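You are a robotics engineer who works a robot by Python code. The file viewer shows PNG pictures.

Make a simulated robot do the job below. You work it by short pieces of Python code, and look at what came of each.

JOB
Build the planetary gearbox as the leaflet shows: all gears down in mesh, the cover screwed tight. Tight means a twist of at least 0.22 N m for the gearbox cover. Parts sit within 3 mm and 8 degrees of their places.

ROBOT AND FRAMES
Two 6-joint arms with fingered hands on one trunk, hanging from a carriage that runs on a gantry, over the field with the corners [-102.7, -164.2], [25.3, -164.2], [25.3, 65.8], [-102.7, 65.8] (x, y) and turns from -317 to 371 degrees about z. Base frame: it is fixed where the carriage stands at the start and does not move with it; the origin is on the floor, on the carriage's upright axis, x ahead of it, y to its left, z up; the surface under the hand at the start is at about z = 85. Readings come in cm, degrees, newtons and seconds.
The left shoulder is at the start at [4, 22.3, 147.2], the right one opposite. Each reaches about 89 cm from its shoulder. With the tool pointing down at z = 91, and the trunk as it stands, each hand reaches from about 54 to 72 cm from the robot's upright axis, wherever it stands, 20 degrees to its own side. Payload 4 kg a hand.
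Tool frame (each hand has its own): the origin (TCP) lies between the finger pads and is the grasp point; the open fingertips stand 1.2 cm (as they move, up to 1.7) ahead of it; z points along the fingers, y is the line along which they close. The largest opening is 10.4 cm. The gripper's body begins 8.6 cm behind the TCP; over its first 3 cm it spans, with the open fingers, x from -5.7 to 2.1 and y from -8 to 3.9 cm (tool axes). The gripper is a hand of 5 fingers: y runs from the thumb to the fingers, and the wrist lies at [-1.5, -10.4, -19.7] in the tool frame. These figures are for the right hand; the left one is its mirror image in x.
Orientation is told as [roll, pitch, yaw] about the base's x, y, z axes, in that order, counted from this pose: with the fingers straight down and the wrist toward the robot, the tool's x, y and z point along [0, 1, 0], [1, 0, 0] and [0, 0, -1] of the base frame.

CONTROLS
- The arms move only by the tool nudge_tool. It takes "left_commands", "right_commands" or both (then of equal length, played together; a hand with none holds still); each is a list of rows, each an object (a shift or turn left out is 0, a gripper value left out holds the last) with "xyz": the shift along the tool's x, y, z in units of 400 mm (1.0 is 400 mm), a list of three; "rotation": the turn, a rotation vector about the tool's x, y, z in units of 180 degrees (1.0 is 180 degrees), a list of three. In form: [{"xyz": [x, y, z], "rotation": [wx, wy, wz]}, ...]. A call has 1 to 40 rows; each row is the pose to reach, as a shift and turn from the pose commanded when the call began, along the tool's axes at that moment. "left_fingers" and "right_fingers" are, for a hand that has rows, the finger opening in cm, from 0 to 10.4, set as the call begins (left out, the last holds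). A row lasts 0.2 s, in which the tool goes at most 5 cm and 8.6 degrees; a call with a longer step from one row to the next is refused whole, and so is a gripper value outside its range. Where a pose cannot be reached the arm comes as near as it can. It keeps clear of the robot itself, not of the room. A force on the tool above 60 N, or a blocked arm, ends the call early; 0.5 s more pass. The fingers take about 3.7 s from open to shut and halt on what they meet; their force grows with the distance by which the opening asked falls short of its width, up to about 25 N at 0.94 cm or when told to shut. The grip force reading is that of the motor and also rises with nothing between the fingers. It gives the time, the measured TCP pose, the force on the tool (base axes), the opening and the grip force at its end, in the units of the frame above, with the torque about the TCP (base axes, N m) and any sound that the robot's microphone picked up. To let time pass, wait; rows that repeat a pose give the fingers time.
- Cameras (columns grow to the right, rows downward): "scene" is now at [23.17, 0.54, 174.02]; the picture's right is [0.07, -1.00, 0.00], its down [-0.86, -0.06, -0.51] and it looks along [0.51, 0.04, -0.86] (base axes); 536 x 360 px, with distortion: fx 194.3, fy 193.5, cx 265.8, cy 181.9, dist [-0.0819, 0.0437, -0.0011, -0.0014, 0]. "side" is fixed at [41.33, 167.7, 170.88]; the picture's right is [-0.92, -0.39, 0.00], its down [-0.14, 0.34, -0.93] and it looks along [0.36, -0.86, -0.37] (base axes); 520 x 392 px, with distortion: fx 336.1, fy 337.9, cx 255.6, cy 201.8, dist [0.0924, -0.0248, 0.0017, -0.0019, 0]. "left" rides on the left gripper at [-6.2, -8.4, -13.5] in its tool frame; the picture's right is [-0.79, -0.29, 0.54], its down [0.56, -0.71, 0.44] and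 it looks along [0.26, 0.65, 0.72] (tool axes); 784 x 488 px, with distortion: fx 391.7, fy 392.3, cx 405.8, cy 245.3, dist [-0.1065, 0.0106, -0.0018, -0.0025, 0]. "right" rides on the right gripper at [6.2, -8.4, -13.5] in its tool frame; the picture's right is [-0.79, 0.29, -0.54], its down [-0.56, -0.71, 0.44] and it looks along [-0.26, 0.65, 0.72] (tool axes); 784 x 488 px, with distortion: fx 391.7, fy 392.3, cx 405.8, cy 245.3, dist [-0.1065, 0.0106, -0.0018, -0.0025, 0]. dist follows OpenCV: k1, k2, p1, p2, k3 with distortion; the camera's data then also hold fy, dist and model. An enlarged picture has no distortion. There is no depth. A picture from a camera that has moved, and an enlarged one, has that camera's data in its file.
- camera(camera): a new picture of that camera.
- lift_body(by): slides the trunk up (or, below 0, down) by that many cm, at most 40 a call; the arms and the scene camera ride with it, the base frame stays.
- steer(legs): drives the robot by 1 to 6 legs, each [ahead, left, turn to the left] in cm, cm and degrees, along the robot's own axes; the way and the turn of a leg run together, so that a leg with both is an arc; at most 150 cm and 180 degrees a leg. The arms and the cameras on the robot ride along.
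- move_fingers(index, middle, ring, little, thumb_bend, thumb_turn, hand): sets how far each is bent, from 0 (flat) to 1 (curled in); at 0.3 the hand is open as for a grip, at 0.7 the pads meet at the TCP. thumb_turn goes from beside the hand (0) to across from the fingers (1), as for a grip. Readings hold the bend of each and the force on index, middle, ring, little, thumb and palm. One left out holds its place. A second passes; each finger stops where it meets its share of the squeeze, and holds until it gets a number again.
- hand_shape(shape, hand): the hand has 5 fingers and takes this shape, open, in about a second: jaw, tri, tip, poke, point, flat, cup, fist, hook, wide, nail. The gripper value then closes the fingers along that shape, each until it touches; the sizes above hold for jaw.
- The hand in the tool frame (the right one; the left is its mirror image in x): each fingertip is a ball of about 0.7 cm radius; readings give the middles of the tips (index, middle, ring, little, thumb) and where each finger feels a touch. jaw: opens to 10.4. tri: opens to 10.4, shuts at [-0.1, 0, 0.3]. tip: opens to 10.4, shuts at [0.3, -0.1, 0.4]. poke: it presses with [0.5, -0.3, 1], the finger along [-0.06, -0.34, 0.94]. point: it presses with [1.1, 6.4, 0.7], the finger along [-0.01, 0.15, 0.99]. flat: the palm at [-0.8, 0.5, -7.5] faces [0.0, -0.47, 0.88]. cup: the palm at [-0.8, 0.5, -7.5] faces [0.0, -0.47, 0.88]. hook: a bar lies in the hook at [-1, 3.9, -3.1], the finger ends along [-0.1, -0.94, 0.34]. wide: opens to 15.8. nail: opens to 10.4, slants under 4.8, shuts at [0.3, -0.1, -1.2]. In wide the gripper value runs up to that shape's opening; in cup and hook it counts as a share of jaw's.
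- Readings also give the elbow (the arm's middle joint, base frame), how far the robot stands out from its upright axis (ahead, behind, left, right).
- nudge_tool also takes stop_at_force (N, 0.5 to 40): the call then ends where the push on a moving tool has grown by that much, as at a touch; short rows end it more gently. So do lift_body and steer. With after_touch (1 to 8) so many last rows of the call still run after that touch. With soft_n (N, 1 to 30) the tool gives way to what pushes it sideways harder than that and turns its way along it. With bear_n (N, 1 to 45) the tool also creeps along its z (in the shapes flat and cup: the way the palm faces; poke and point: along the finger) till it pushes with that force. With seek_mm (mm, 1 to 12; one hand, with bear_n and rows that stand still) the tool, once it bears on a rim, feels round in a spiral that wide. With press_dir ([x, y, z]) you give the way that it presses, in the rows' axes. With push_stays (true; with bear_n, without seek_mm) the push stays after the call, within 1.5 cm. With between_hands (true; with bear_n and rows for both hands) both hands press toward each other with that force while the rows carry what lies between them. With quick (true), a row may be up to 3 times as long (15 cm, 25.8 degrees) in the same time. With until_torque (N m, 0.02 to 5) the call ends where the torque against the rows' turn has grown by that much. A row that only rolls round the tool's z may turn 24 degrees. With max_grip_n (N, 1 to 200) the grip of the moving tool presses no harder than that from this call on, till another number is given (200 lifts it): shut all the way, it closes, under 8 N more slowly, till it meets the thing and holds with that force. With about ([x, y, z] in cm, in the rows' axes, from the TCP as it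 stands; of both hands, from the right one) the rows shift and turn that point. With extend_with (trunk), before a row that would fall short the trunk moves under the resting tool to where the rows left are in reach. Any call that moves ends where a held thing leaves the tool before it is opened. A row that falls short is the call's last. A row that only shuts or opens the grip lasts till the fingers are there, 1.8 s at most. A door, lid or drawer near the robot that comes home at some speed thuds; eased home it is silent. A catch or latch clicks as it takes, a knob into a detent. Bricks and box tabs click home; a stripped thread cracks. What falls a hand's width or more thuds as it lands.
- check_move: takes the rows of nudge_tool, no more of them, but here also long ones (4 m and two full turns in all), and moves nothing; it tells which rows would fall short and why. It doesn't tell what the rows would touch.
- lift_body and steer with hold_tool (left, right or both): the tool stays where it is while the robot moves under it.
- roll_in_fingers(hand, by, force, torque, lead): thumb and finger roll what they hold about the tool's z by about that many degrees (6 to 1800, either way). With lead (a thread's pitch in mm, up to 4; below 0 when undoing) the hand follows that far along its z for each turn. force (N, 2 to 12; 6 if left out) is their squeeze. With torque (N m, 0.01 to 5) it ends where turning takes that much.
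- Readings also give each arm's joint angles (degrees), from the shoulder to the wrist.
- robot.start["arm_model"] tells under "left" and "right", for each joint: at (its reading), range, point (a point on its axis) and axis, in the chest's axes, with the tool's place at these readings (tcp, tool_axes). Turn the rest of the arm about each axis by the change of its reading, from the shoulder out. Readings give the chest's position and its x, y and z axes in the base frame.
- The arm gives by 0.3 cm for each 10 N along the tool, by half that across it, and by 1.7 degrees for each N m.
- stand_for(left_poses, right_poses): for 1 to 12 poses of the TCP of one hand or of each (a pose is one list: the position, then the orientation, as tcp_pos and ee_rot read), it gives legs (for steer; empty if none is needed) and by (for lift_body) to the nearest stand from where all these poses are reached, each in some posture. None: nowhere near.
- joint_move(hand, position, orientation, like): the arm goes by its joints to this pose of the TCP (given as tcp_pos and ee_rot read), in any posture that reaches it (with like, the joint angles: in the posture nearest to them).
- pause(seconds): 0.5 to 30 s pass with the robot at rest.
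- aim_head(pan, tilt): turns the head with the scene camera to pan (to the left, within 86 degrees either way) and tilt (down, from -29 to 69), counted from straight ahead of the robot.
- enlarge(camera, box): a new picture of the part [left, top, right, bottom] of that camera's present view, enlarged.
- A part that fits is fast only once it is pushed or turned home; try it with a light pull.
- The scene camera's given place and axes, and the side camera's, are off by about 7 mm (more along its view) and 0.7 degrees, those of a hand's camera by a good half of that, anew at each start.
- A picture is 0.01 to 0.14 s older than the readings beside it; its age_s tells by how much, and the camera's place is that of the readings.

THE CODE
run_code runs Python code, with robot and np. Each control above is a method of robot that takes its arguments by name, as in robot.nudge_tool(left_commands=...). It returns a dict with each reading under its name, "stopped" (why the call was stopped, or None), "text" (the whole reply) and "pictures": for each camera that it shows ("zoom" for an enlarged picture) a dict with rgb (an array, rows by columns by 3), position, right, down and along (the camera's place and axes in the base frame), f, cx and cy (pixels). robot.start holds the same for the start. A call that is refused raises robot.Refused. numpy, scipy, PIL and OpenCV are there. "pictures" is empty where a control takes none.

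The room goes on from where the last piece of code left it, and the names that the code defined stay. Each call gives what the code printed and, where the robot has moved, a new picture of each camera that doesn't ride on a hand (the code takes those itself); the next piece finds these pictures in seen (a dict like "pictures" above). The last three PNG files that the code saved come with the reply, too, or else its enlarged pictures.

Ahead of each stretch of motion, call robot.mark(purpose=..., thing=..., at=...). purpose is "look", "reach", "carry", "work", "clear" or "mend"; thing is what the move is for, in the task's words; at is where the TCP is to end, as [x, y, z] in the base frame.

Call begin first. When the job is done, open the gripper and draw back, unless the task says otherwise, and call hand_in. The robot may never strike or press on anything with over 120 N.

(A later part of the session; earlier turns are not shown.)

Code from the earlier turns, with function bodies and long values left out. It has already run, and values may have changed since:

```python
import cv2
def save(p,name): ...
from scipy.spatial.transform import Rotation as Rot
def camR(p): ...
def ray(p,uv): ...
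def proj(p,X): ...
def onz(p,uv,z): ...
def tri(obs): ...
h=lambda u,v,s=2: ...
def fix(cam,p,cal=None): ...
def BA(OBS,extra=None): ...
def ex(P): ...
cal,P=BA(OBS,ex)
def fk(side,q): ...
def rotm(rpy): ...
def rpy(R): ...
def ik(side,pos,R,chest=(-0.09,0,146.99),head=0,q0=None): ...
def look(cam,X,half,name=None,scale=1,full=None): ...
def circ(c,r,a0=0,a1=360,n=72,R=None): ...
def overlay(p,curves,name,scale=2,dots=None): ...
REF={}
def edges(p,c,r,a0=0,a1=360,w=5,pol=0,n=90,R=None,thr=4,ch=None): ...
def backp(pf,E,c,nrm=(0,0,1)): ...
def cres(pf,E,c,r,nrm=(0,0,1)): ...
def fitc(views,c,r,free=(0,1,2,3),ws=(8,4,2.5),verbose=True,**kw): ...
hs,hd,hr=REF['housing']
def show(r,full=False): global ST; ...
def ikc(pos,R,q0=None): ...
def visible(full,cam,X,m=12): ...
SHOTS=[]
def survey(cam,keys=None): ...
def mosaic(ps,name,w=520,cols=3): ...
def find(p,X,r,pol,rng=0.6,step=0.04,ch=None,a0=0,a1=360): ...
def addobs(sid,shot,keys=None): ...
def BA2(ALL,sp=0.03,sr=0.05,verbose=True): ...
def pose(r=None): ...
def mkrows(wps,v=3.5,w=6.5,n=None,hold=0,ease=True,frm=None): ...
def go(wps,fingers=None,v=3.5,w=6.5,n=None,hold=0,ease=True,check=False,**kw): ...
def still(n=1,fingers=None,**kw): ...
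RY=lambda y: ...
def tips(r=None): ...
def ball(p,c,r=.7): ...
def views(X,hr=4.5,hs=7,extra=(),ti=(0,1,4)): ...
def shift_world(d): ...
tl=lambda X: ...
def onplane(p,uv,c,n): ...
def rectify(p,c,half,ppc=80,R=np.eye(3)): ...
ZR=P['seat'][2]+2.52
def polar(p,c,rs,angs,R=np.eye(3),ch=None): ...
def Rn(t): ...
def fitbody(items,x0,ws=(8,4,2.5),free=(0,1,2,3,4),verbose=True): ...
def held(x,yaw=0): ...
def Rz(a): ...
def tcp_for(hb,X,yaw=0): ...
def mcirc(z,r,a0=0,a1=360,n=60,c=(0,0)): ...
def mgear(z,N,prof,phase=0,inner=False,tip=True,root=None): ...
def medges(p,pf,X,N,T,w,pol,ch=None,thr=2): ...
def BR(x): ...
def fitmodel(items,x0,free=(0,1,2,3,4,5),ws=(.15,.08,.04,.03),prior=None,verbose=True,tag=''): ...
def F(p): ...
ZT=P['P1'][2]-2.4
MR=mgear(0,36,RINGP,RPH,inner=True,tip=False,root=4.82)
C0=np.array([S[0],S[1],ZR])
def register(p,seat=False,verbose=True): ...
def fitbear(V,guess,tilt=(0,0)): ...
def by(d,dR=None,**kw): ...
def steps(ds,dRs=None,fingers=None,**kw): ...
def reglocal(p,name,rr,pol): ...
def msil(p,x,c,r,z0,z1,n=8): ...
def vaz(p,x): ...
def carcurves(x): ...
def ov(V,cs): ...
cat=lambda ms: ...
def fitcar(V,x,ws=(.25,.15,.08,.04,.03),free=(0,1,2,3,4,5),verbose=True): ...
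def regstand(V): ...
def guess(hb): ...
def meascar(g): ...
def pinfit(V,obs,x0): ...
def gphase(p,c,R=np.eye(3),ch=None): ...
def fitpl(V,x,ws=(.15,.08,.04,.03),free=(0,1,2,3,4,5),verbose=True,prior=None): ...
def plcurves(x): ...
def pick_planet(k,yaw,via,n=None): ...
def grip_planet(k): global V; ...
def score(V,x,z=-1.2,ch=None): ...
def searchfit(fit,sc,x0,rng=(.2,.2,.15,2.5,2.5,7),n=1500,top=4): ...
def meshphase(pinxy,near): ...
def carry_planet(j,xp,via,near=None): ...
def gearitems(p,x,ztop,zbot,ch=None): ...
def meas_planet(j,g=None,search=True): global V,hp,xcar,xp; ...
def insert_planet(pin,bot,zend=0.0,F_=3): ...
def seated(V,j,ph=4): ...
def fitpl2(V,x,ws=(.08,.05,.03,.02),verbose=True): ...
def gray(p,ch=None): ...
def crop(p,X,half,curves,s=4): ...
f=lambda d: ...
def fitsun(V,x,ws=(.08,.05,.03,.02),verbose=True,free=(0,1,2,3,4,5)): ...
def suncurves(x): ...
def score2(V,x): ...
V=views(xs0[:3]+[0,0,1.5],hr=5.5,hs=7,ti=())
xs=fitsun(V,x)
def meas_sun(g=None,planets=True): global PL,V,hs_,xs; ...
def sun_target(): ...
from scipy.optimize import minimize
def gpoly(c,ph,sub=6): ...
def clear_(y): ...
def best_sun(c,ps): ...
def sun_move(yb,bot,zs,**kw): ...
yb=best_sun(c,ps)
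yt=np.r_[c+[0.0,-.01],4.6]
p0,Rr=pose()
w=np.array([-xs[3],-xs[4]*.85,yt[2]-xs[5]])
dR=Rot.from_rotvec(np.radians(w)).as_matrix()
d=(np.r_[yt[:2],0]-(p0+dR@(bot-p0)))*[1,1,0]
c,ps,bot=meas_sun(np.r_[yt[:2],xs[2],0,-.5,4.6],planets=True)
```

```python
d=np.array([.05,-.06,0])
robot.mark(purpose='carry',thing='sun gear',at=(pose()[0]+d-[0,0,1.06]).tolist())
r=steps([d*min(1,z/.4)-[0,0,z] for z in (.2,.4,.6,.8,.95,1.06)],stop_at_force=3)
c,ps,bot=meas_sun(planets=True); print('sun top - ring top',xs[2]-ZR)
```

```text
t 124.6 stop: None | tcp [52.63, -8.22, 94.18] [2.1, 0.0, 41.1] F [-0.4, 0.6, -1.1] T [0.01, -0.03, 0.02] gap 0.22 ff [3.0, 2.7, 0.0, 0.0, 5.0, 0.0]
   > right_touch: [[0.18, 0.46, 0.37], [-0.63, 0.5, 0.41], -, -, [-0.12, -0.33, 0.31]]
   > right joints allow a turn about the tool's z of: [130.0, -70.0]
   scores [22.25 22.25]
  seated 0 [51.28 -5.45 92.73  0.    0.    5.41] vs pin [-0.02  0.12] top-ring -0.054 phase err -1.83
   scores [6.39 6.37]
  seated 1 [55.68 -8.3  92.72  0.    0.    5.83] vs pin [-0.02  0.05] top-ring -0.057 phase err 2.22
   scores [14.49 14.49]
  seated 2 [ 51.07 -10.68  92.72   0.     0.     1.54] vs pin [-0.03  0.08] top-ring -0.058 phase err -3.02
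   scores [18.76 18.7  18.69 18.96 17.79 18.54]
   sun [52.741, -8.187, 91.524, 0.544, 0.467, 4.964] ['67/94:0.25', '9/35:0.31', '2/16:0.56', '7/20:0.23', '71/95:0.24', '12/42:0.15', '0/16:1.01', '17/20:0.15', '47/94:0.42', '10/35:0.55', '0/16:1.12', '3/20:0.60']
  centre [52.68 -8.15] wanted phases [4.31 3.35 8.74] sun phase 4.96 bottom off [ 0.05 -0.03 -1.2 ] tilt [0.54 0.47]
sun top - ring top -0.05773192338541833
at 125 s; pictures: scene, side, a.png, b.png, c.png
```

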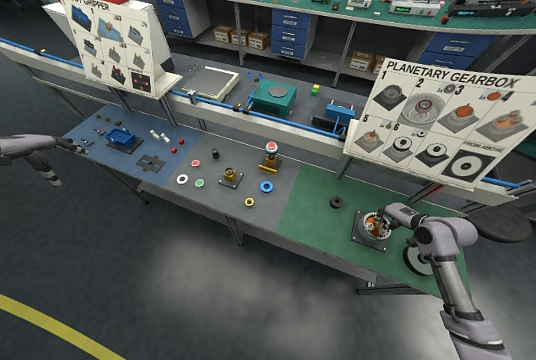

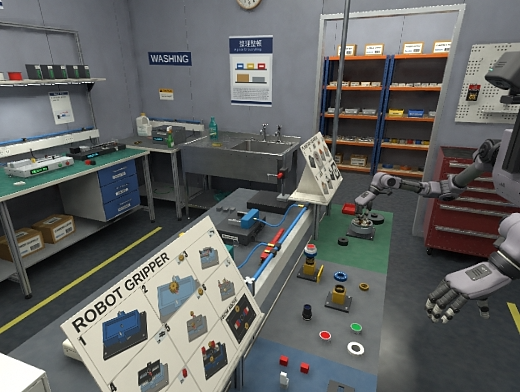

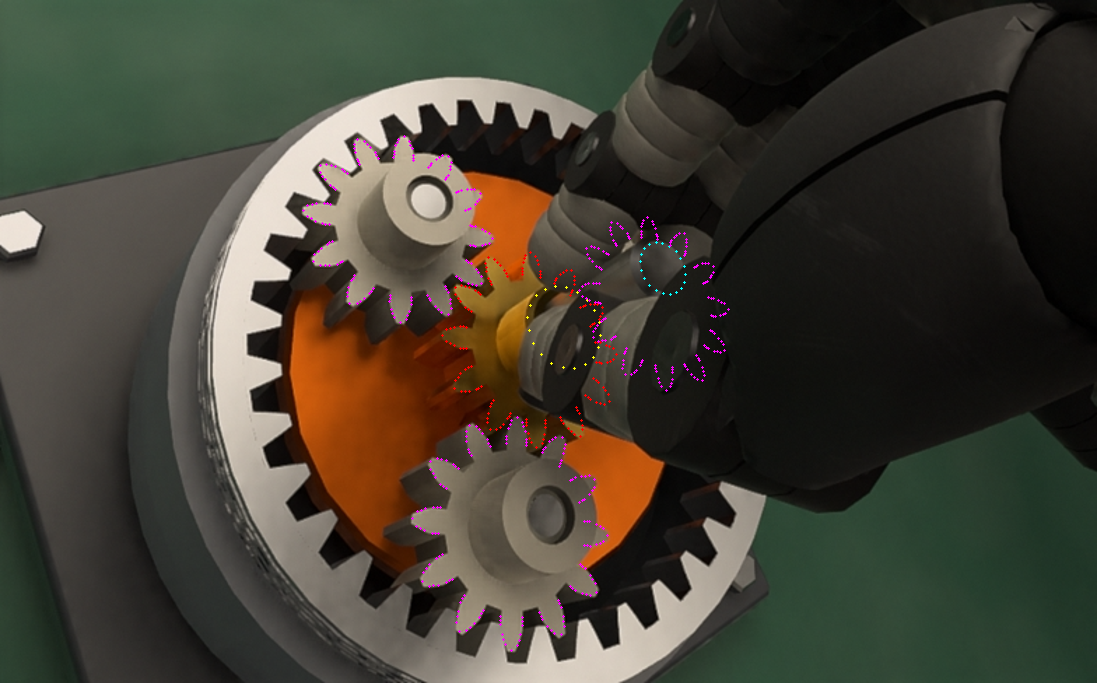

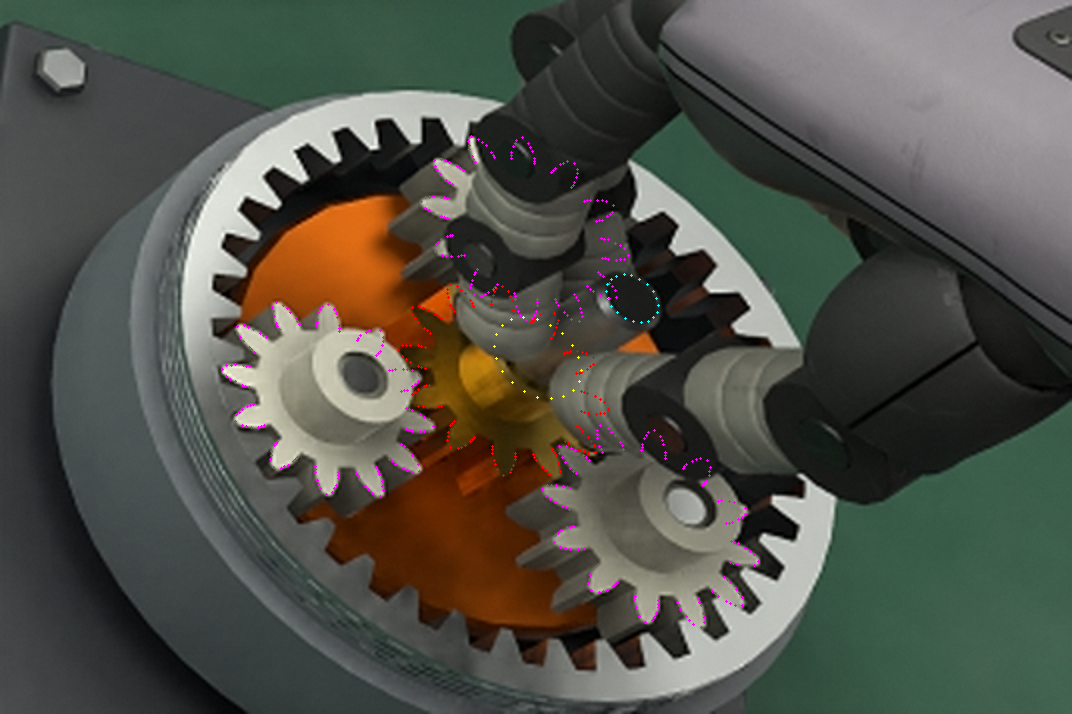

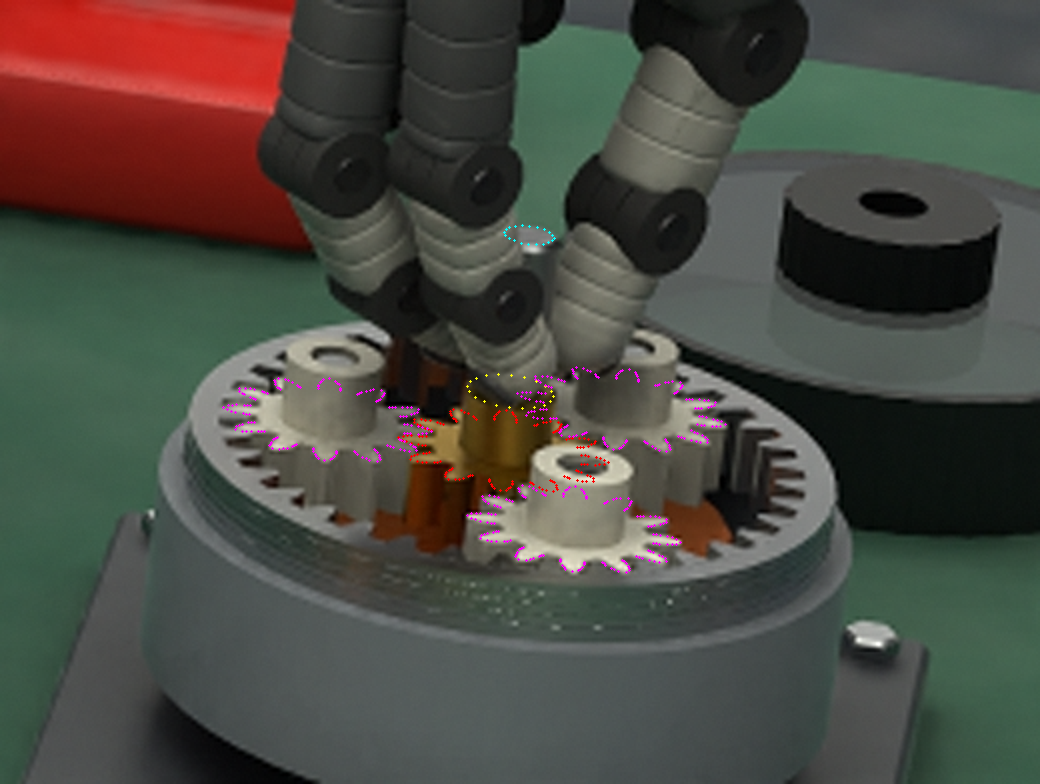

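```python
SH={p['cam']:p['shift'].copy() for p in V}; print(SH)
robot.mark(purpose='clear',thing='sun gear',at=(pose()[0]+[0,0,3.2]).tolist())
r=steps([[-.08,0,-.03]])
r=still(1,fingers=2.3)
p0,Rr=pose(); R=RY(92); tgt=P['cover']+[0,0,-.17]-R@[-.15,-.12,0]
wps=[(p0+[0,0,3.3],None),([50,-19,97],RY(70)),(tgt+[0,0,2.4],R)]
c_=robot.check_move(right_commands=mkrows(wps+[(tgt,R)])); print(c_['text'].split('\n')[0]); assert 'every row' in c_['text']
robot.mark(purpose='reach',thing='gearbox cover',at=tgt.tolist())
r=go(wps,fingers=5.2); print(r['right_joint angles'],r['chest position'])
VH=[look(cam,C0+[0,0,1],8) for cam in ('scene','side','right')]
for p in VH: register(p)
mosaic(VH[:2],'c.png',w=780,cols=2)
VC=[look(cam,P['cover']-[0,0,1.5],hf) for cam,hf in (('right',9),('scene',10),('side',10))]
cv=P['cover']; cs=[circ(cv,.61),circ(cv,1.9),circ(cv-[0,0,1.4],5.75),circ(cv-[0,0,4.1],5.75)]
overlay(VC[0],cs,'a.png',1.4); overlay(VC[1],cs,'b.png',2)
```

```text
{'right': array([-0.13,  0.1 , -0.13]), 'scene': array([-0.03,  0.1 ,  0.01]), 'side': array([-0.01,  0.04, -0.11])}
t 125.1 stop: None | tcp [52.34, -8.3, 94.18] [2.1, -0.1, 41.1] F [0.0, 1.1, -0.6] T [-0.01, 0.03, -0.02] gap 0.22 ff [3.1, 2.8, 0.0, 0.0, 5.0, 0.0]
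   > right_touch: [[0.19, 0.49, 0.41], [-0.63, 0.48, 0.4], -, -, [-0.09, -0.28, 0.32]]
   > right joints allow a turn about the tool's z of: [130.0, -70.0]
t 126.6 stop: None | tcp [52.34, -8.3, 94.19] [2.1, -0.1, 41.1] F [0.1, 0.5, -0.4] T [-0.01, 0.02, 0.02] gap 2.29 ff [0.0, 0.0, 0.0, 0.1, 0.0, 0.0]
   > right_mean force: [-0.11, 0.09, -0.15]
   > right joints allow a turn about the tool's z of: [130.0, -70.0]
every row is in reach
t 129.6 stop: None | tcp [47.56, -27.2, 91.58] [0.0, 0.0, 92.0] F [-0.2, 0.3, 0.0] T [-0.01, -0.02, 0.01] gap 5.12 ff [0.1, 0.0, 0.0, 0.1, 0.0, 0.1]
   > right joints allow a turn about the tool's z of: [50.0, -30.0]
[11.1, 57.6, 0.0, 66.6, 93.1, -90.7, -93.9] [-6.96, 16.27, 135.16]
  reg scene [-0.029, 0.108, 0.027]
  reg side [-0.004, 0.033, -0.115]
  reg right [-0.035, -0.058, 0.014]
at 130 s; pictures: scene, side, c.png, a.png, b.png
```

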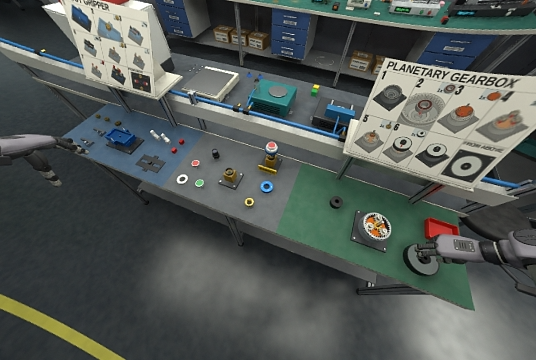

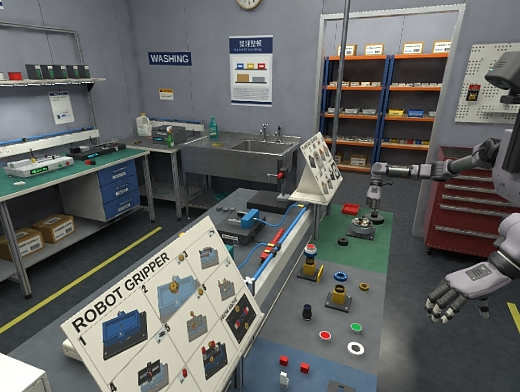

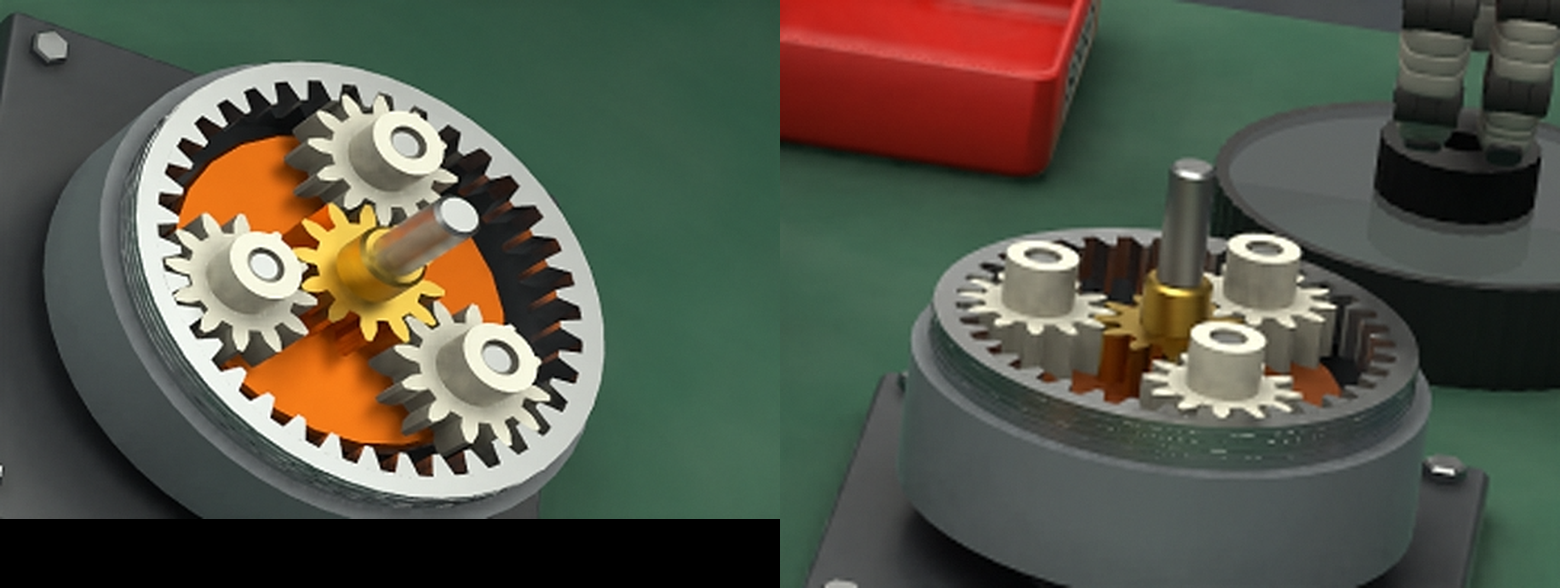

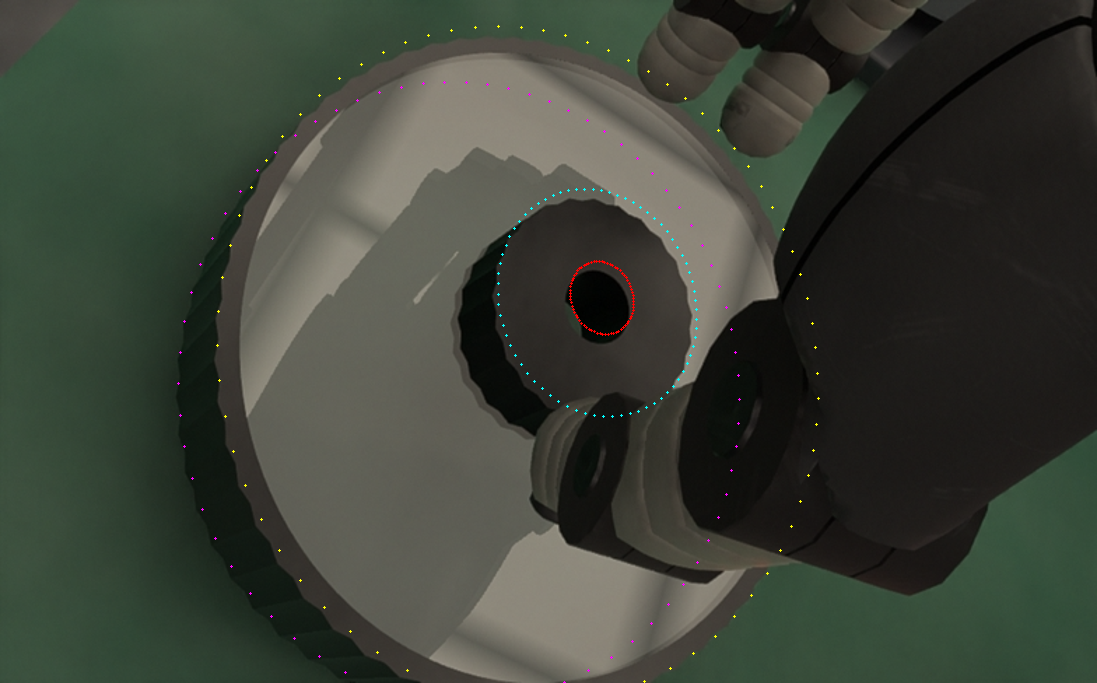

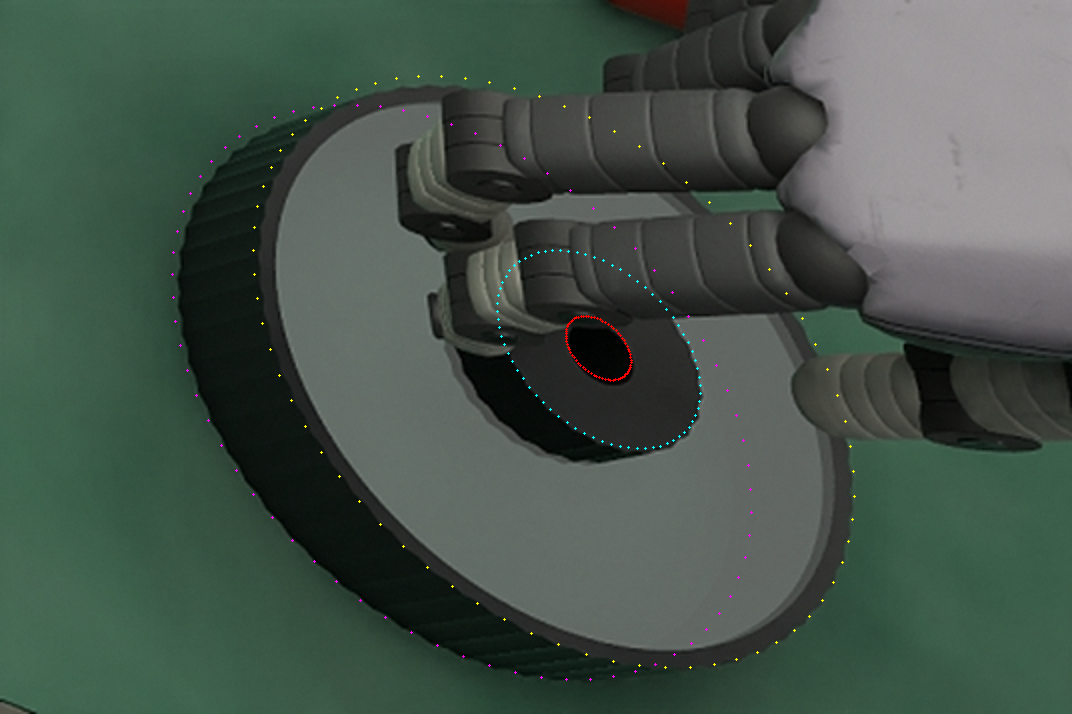

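```python
xs=fitsun(VH,np.r_[52.67,-8.19,xs[2],0,0,xs[5]],ws=(.1,.06,.03,.02)); print('sun axis off',xs[:2]-C0[:2],'top-ring',xs[2]-ZR, 'shaft top',xs[:3]+BR(xs)@[0,0,4]-C0)
vs=VC+REF['cover']+[SHOTS[6]['cover']]
for p in vs: p['shift']=np.zeros(3); x,ql=find(p,cv,.61,1); p['shift']=(cv-x[:3]) if ql>.6 else np.zeros(3); print(p['cam'],p['shift'],ql)
near=lambda p,c:np.degrees(np.arctan2(*(F(p)['position']-c)[1::-1]))
g=[p for p in vs if p is not VC[2]]
xi,_=fitc([(p,dict(a0=near(p,cv)-100,a1=near(p,cv)+100)) for p in g],cv-[0,0,1.4],5.4,pol=-1,ws=(6,4,2.5),thr=2)
xo,_=fitc([(p,dict(a0=near(p,cv)-80,a1=near(p,cv)+80)) for p in g],np.r_[cv[:2],ZT],5.72,pol=1,ws=(6,4,2.5),thr=1,free=(2,3))
xt,_=fitc([(p,dict(a0=near(p,cv)-80,a1=near(p,cv)+80)) for p in g],xi[:3],5.72,pol=-1,ws=(3,2),thr=1,free=(2,3))
xsh,_=fitc([(p,dict(a0=near(p,C0)-70,a1=near(p,C0)+70)) for p in VH+[hr]],C0-[0,0,1.2],5.75,pol=0,ws=(6,4,2.5),thr=1,free=(2,3)); print('shoulder',xsh[2]-ZR)
p0,Rr=pose(); print('cover in tool',tl(cv-VC[0]['shift']))
```

```text
sun [52.669, -8.23, 91.52, 0.184, -0.05, 5.038] ['79/92:0.25', '7/42:0.36', '1/16:1.07', '14/20:0.25', '46/93:0.30', '9/35:0.39', '5/16:0.86', '6/20:0.57', '8/94:0.45', '0/35:9.00', '0/16:9.00', '4/20:0.49']
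sun axis off [ 0.03 -0.03] top-ring -0.06199391994306325 shaft top [ 0.02 -0.04  3.94]
right [0.02 0.18 0.  ] 0.8333333333333334
scene [0.09 0.03 0.  ] 0.8333333333333334
side [0. 0. 0.] 0.4375
scene [ 0.04 -0.    0.  ] 1.0
side [-0.   -0.01  0.  ] 1.0
right [0.23 0.02 0.  ] 1.0
scene [0.09 0.   0.  ] 1.0
  fit [47.739, -27.541, 87.78, 5.331] n [73, 90, 90, 41, 90, 83] med 0.11
  fit [47.739, -27.545, 85.093, 5.661] n [55, 90, 90, 68, 70, 57] med 0.36
  fit [47.739, -27.541, 87.782, 5.655] n [63, 90, 90, 90, 90, 73] med 0.3
  fit [52.642, -8.199, 90.528, 5.724] n [71, 90, 41, 90] med 0.26
shoulder -1.053827386315362
cover in tool [-0.14 -0.53  2.4 ]
at 130 s; pictures: none, as the robot has not moved
```

```python
def fitcov(V,x,ws=(.3,.2,.1,.05,.03),free=(0,1,2,3,4),verbose=True,prior=None):
    x=np.array(x,float); it=[]
    for p in V:
        az=vaz(p,x)
        it+=[(p,mcirc(-1.4,5.331,az+60,az+300,n=80),-1,'log'),(p,mcirc(0,.61,n=30),1,'log'),(p,mcirc(-4.09,5.66,az+100,az+260),1,'log')]
        if p['cam']=='side': it+=[(p,mcirc(-1.4,5.655,az+100,az+260),-1,'log')]
    return fitmodel(it,x,ws=ws,free=free,tag='cover',verbose=verbose,prior=prior)
tgt=cv+[0,0,-.19]-R@[-.15,-.1,0]-VC[0]['shift']
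robot.mark(purpose='reach',thing='gearbox cover',at=tgt.tolist())
r=go([(tgt+[0,0,1.3],R),(tgt,R)],v=.8,stop_at_force=3)
xk0=np.r_[cv,0,0,0]
V=views(cv-[0,0,1.5],hr=9,hs=10); shs=[cv-fitcov([p],xk0,free=(0,1,2),prior=[.05]*6,verbose=False)[:3] for p in V]; print(shs)
p0,Rr=pose(); ct=tl(cv-shs[0]); print('cover in tool',ct)
if np.linalg.norm(ct-[-.15,-.1,-.19])<.3:
    r=still(1,fingers=0,max_grip_n=16); print(r['right_fingertips'],r['right_grasp_force'])
    V=views(cv-[0,0,1.5],hr=9,hs=10)
    for p,s in zip(V,shs): p['shift']=s
    xk=fitcov(V,xk0)
```

```text
t 131.2 stop: None | tcp [47.59, -27.83, 88.79] [0.0, 0.1, 91.9] F [-0.3, 0.7, 1.7] T [0.01, 0.01, 0.0] gap 5.18 ff [1.2, 0.0, 0.0, 0.1, 1.0, 0.0]
   > right_touch: [[1.28, 3.49, 1.23], -, -, -, [0.41, -3.76, 1.25]]
   > right joints allow a turn about the tool's z of: [60.0, -60.0]
[array([-0.09,  0.11, -0.02]), array([ 0.09, -0.  , -0.04]), array([-0.  ,  0.  ,  0.04])]
cover in tool [-0.25  0.17 -0.42]
at 131 s; pictures: scene, side, a.png, b.png, c.png
```

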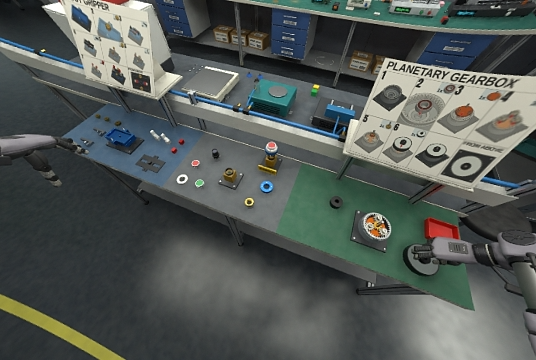

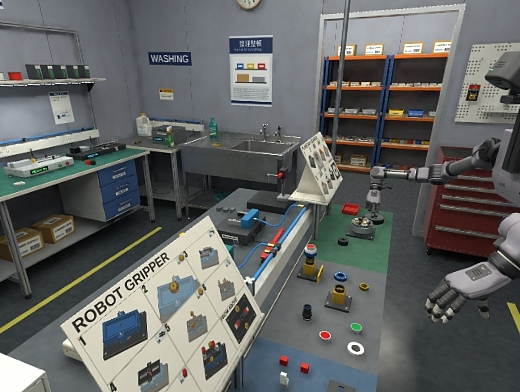

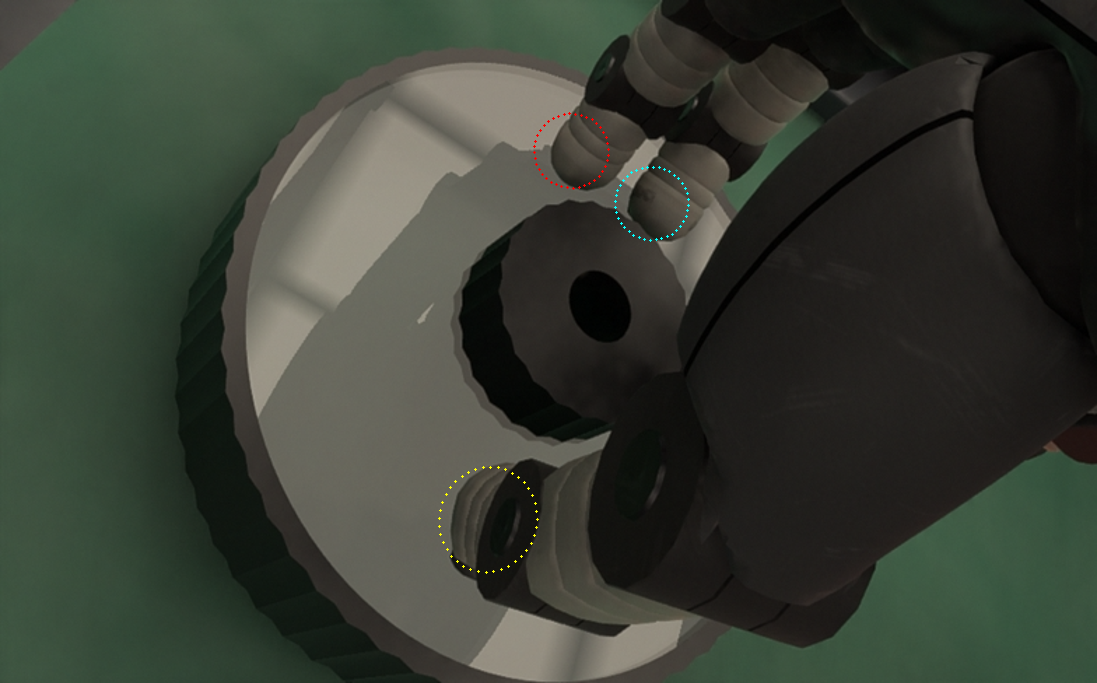

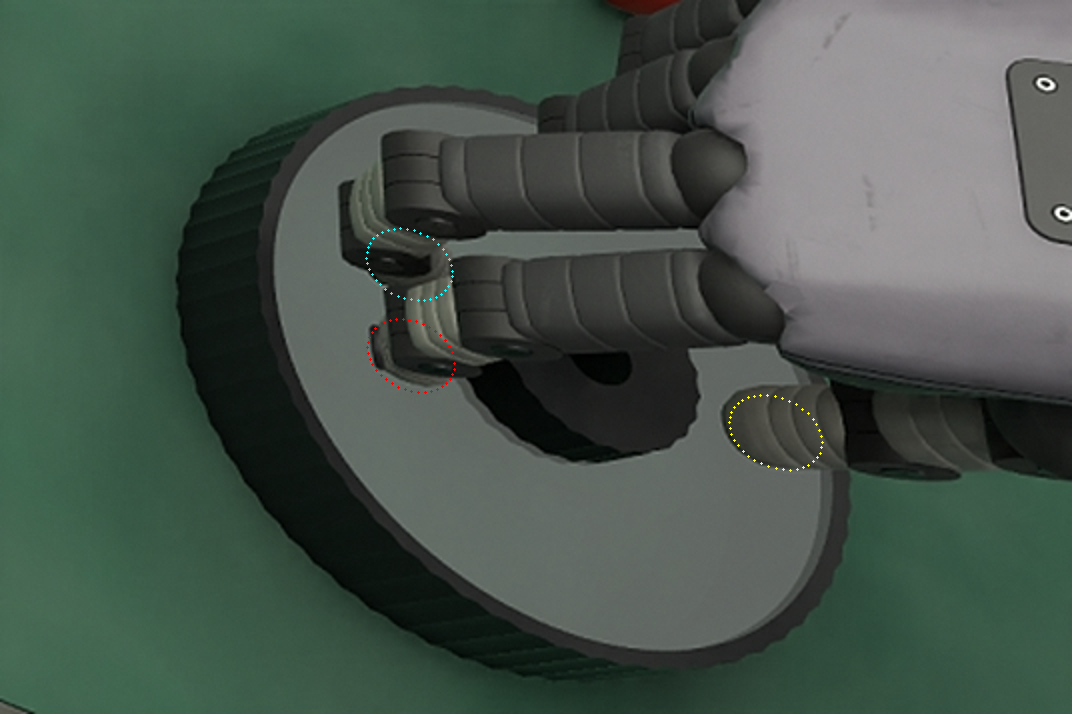

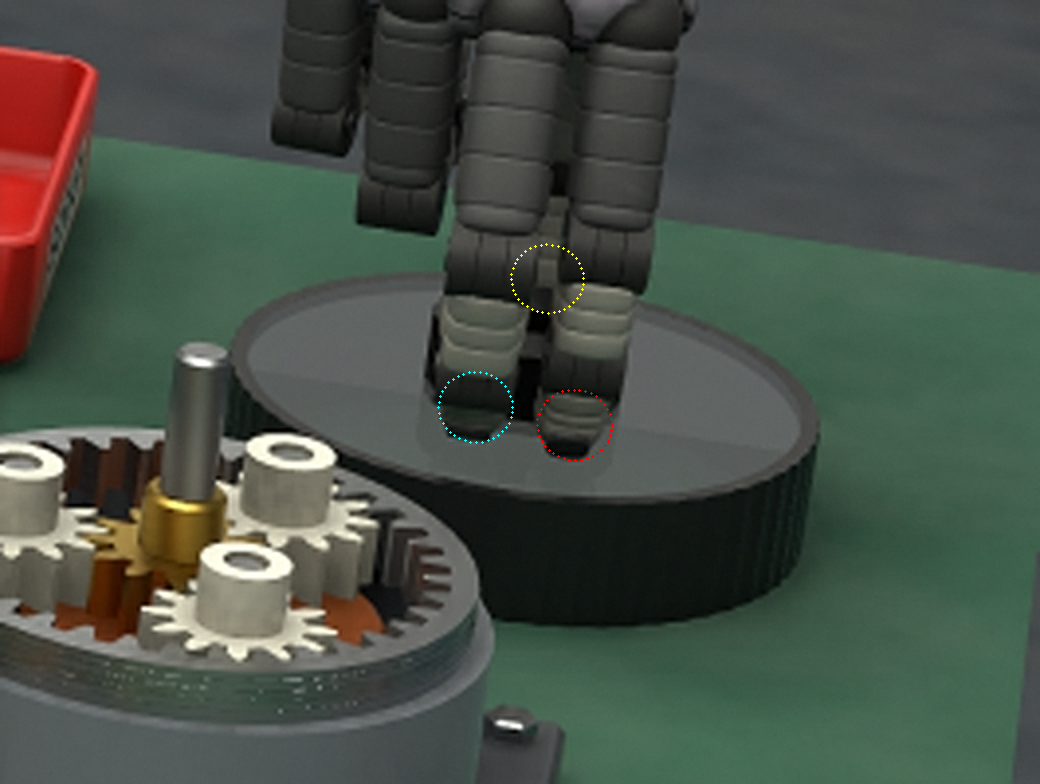

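```python
d=Rr@[0,.2,-.15]
robot.mark(purpose='reach',thing='gearbox cover',at=(p0+d).tolist())
r=steps([d],fingers=4.5)
r=still(1,fingers=0,max_grip_n=16); print(r['right_fingertips'],r['right_grasp_force'])
V=views(cv-[0,0,1.5],hr=9,hs=10)
for p,s in zip(V,shs): p['shift']=s
xk=fitcov(V[1:],xk0); fitcov(V[:1],xk0); hk=held(xk,0); print(hk[0])
tp_,R=tcp_for(hk,[xs[0],xs[1],100.3],3); print(tp_,rpy(R)); p0,Rr=pose()
wps=[(p0+[0,0,3],None),([48.5,-24.5,97.5],None),([50.5,-17,100.8],R),(tp_,R)]
go(wps+[(tp_-[0,0,6],R)],check=True,v=2.5);
```

```text
t 131.9 stop: None | tcp [47.61, -27.57, 88.97] [0.0, 0.1, 92.0] F [0.6, 0.2, 1.1] T [-0.01, -0.02, 0.02] gap 4.31 ff [0.1, 0.0, 0.0, 0.0, 0.1, 0.1]
   > right joints allow a turn about the tool's z of: [60.0, -60.0]
t 133.4 stop: None | tcp [47.61, -27.57, 88.97] [0.0, 0.1, 92.0] F [-0.1, -0.2, 0.2] T [0.01, 0.02, -0.01] gap 3.1 ff [7.4, 7.5, 0.0, 0.0, 14.5, 0.1]
   > right_mean force: [-0.2, 0.09, 0.06]
   > right_touch: [[0.62, 1.79, 0.42], [-0.95, 1.96, 0.38], -, -, [-0.08, -1.77, 0.31]]
   > right joints allow a turn about the tool's z of: [60.0, -60.0]
[[0.74, 2.2, 0.42], [-0.92, 2.34, 0.36], [-2.57, -0.72, -6.09], [-4.2, -0.85, -6.62], [-0.05, -2.24, 0.27]] 15.9
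   cover [47.765, -27.439, 89.221, -0.374, 0.055, 0.0] ['79/80:0.11', '11/30:0.25', '53/60:0.31', '60/80:0.18', '9/30:0.25', '32/60:0.27', '45/60:0.28']
   cover [47.799, -27.565, 89.251, -0.124, 0.116, 0.0] ['59/80:0.07', '24/30:0.36', '20/60:0.63']
[-0.16  0.12 -0.25]
[ 52.52  -8.37 100.05] [-0.07 -0.27 95.  ]
every row is in reach
right fingertips at the last pose, as now bent (base frame): [[51.7, -6.3, 93.7], [53.4, -6.0, 93.7], [55.2, -8.9, 100.1], [56.8, -9.0, 100.6], [52.8, -10.6, 93.7]]
at 133 s; pictures: scene, side, a.png, b.png, c.png
```

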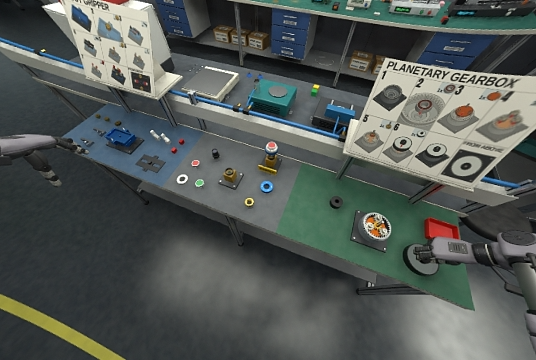

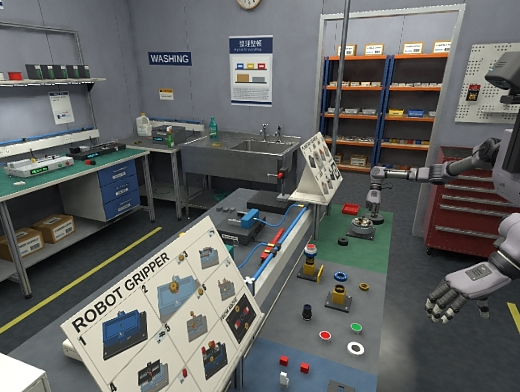

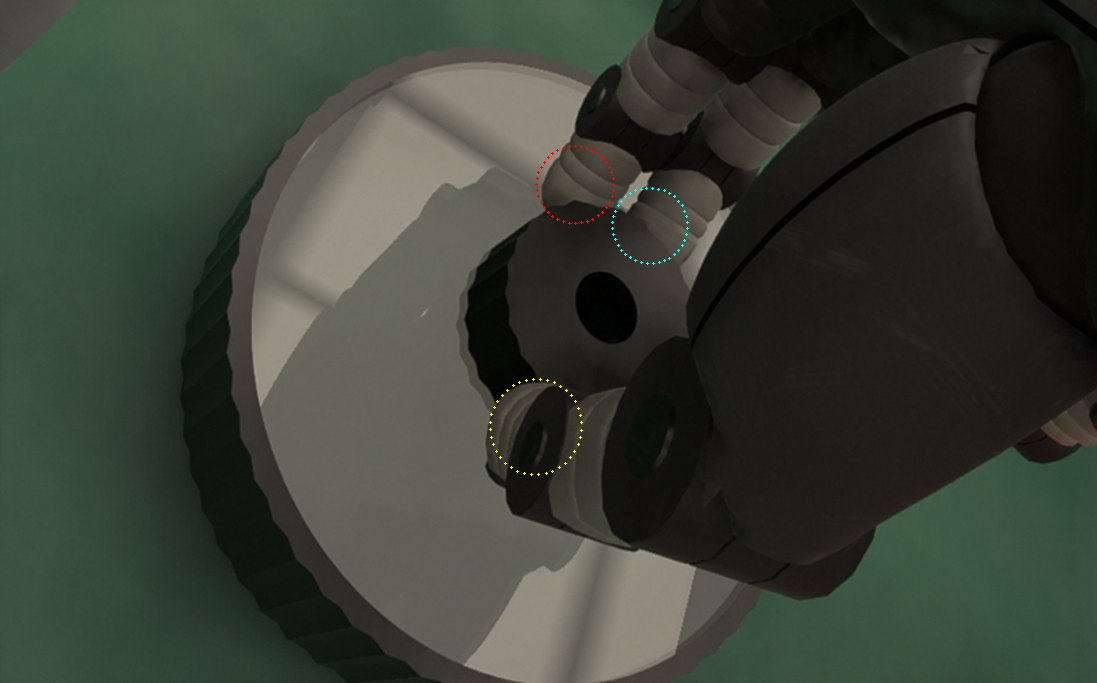

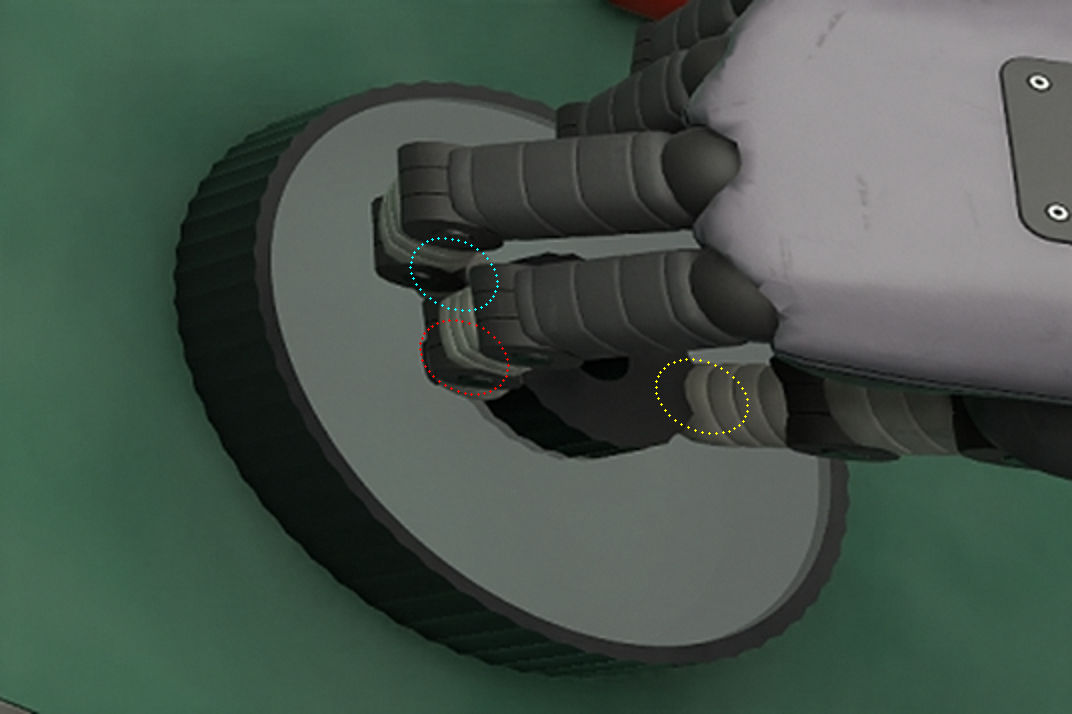

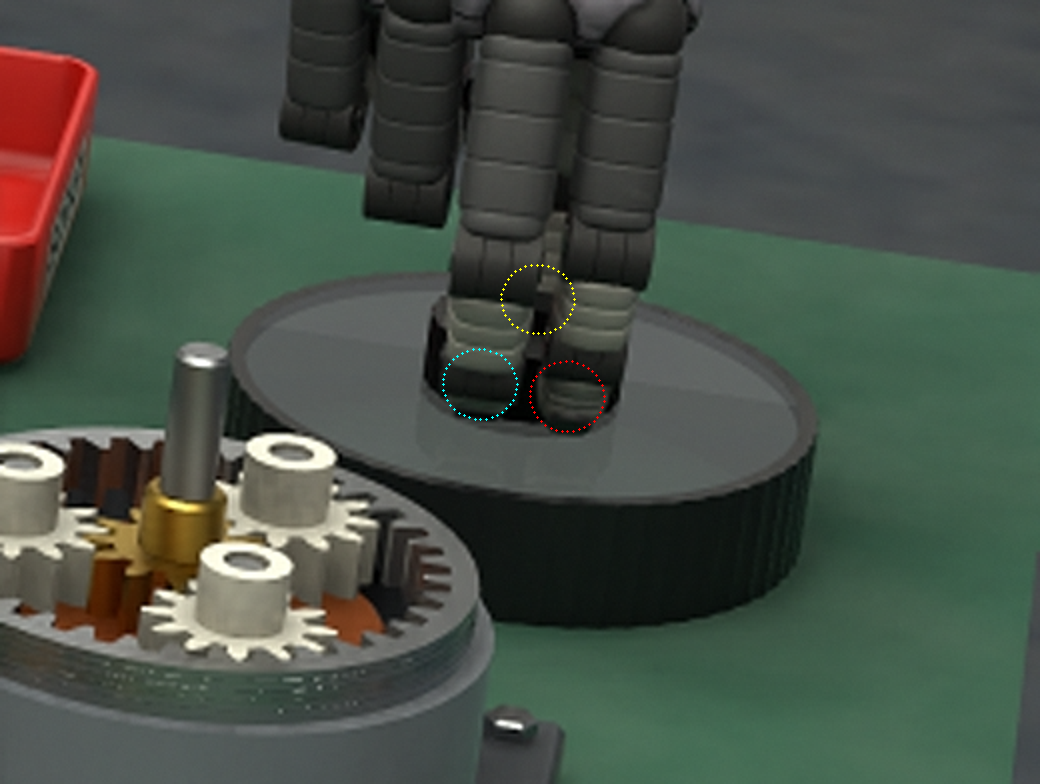

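```python
end=tp_-[0,0,2.3]
robot.mark(purpose='carry',thing='gearbox cover',at=end.tolist())
r=go(wps[:3]+[(tp_+[-.2,-.8,0],R),(end,R)],v=2.5)
MB=cat([mcirc(P['bolt '+k][2]-ZR,.385,n=18,c=P['bolt '+k][:2]-C0[:2]) for k in ('FL','FR','NL','NR')])
def register2(p):
    p['shift']=SH[p['cam']].copy() if p['cam']!='right' else np.zeros(3); a=near(p,C0)
    x=fitmodel([(p,MR,-1,None),(p,MB,-1,None),(p,mcirc(-1.054,5.724,a-70,a+70),0,'log')],[*C0,0,0,0],free=(0,1,2),prior=[.03]*6,ws=(.2,.1,.05,.03) if p['cam']=='right' else (.05,.03),verbose=False)
    p['shift']=p['shift']+C0-x[:3]; print('  reg',p['cam'],p['shift'])
def meas_cov(g=None,reg=True):
    global V,xk,hk
    g=guess(hk) if g is None else g
    V=views(C0+[0,0,.8],hr=13,hs=11,ti=())
    for p in V:
        if reg: register2(p)
        else: p['shift']=SH[p['cam']].copy()
    xk=fitcov(V[1:],g); x2=fitcov(V[:1],xk); hk=held(xk,xk[5]); R=BR(xk)
    ov(V,[circ(xk[:3]+R@[0,0,z],rr,R=R) for z,rr in ((0,.61),(-1.4,5.331),(-4.09,5.66))])
    print('  hole off shaft',(xk[:3]+R@[0,0,-1.7]-xs[:3])[:2],'rim centre off ring top',xk[:3]+R@[0,0,-4.1]-C0,'tilt',xk[3:5],x2[3:5])
meas_cov()
```

```text
t 137.1 stop: None | tcp [52.58, -8.25, 97.66] [-0.2, -0.4, 95.1] F [-0.4, -1.2, -0.8] T [0.0, -0.01, 0.0] gap 3.13 ff [7.3, 7.4, 0.0, 0.1, 14.5, 0.0]
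   > right_touch: [[0.63, 1.77, 0.47], [-0.93, 1.9, 0.44], -, -, [-0.12, -1.63, 0.32]]
   > right joints allow a turn about the tool's z of: [180.0, -20.0]
  reg right [-0.11 -0.08 -0.11]
  reg scene [-0.08  0.1   0.07]
  reg side [ 0.01  0.04 -0.11]
   cover [52.825, -8.197, 97.872, -0.388, 1.127, 3.099] ['57/80:0.44', '25/30:0.23', '49/60:0.41', '59/80:0.15', '10/30:0.50', '51/60:0.21', '51/60:0.31']
   cover [52.818, -8.306, 97.947, 0.005, 0.671, 3.099] ['72/80:0.14', '21/30:0.55', '25/60:0.55']
  hole off shaft [0.12 0.02] rim centre off ring top [ 0.1  -0.03  2.19] tilt [-0.39  1.13] [0.01 0.67]
at 137 s; pictures: scene, side, a.png, b.png, c.png
```

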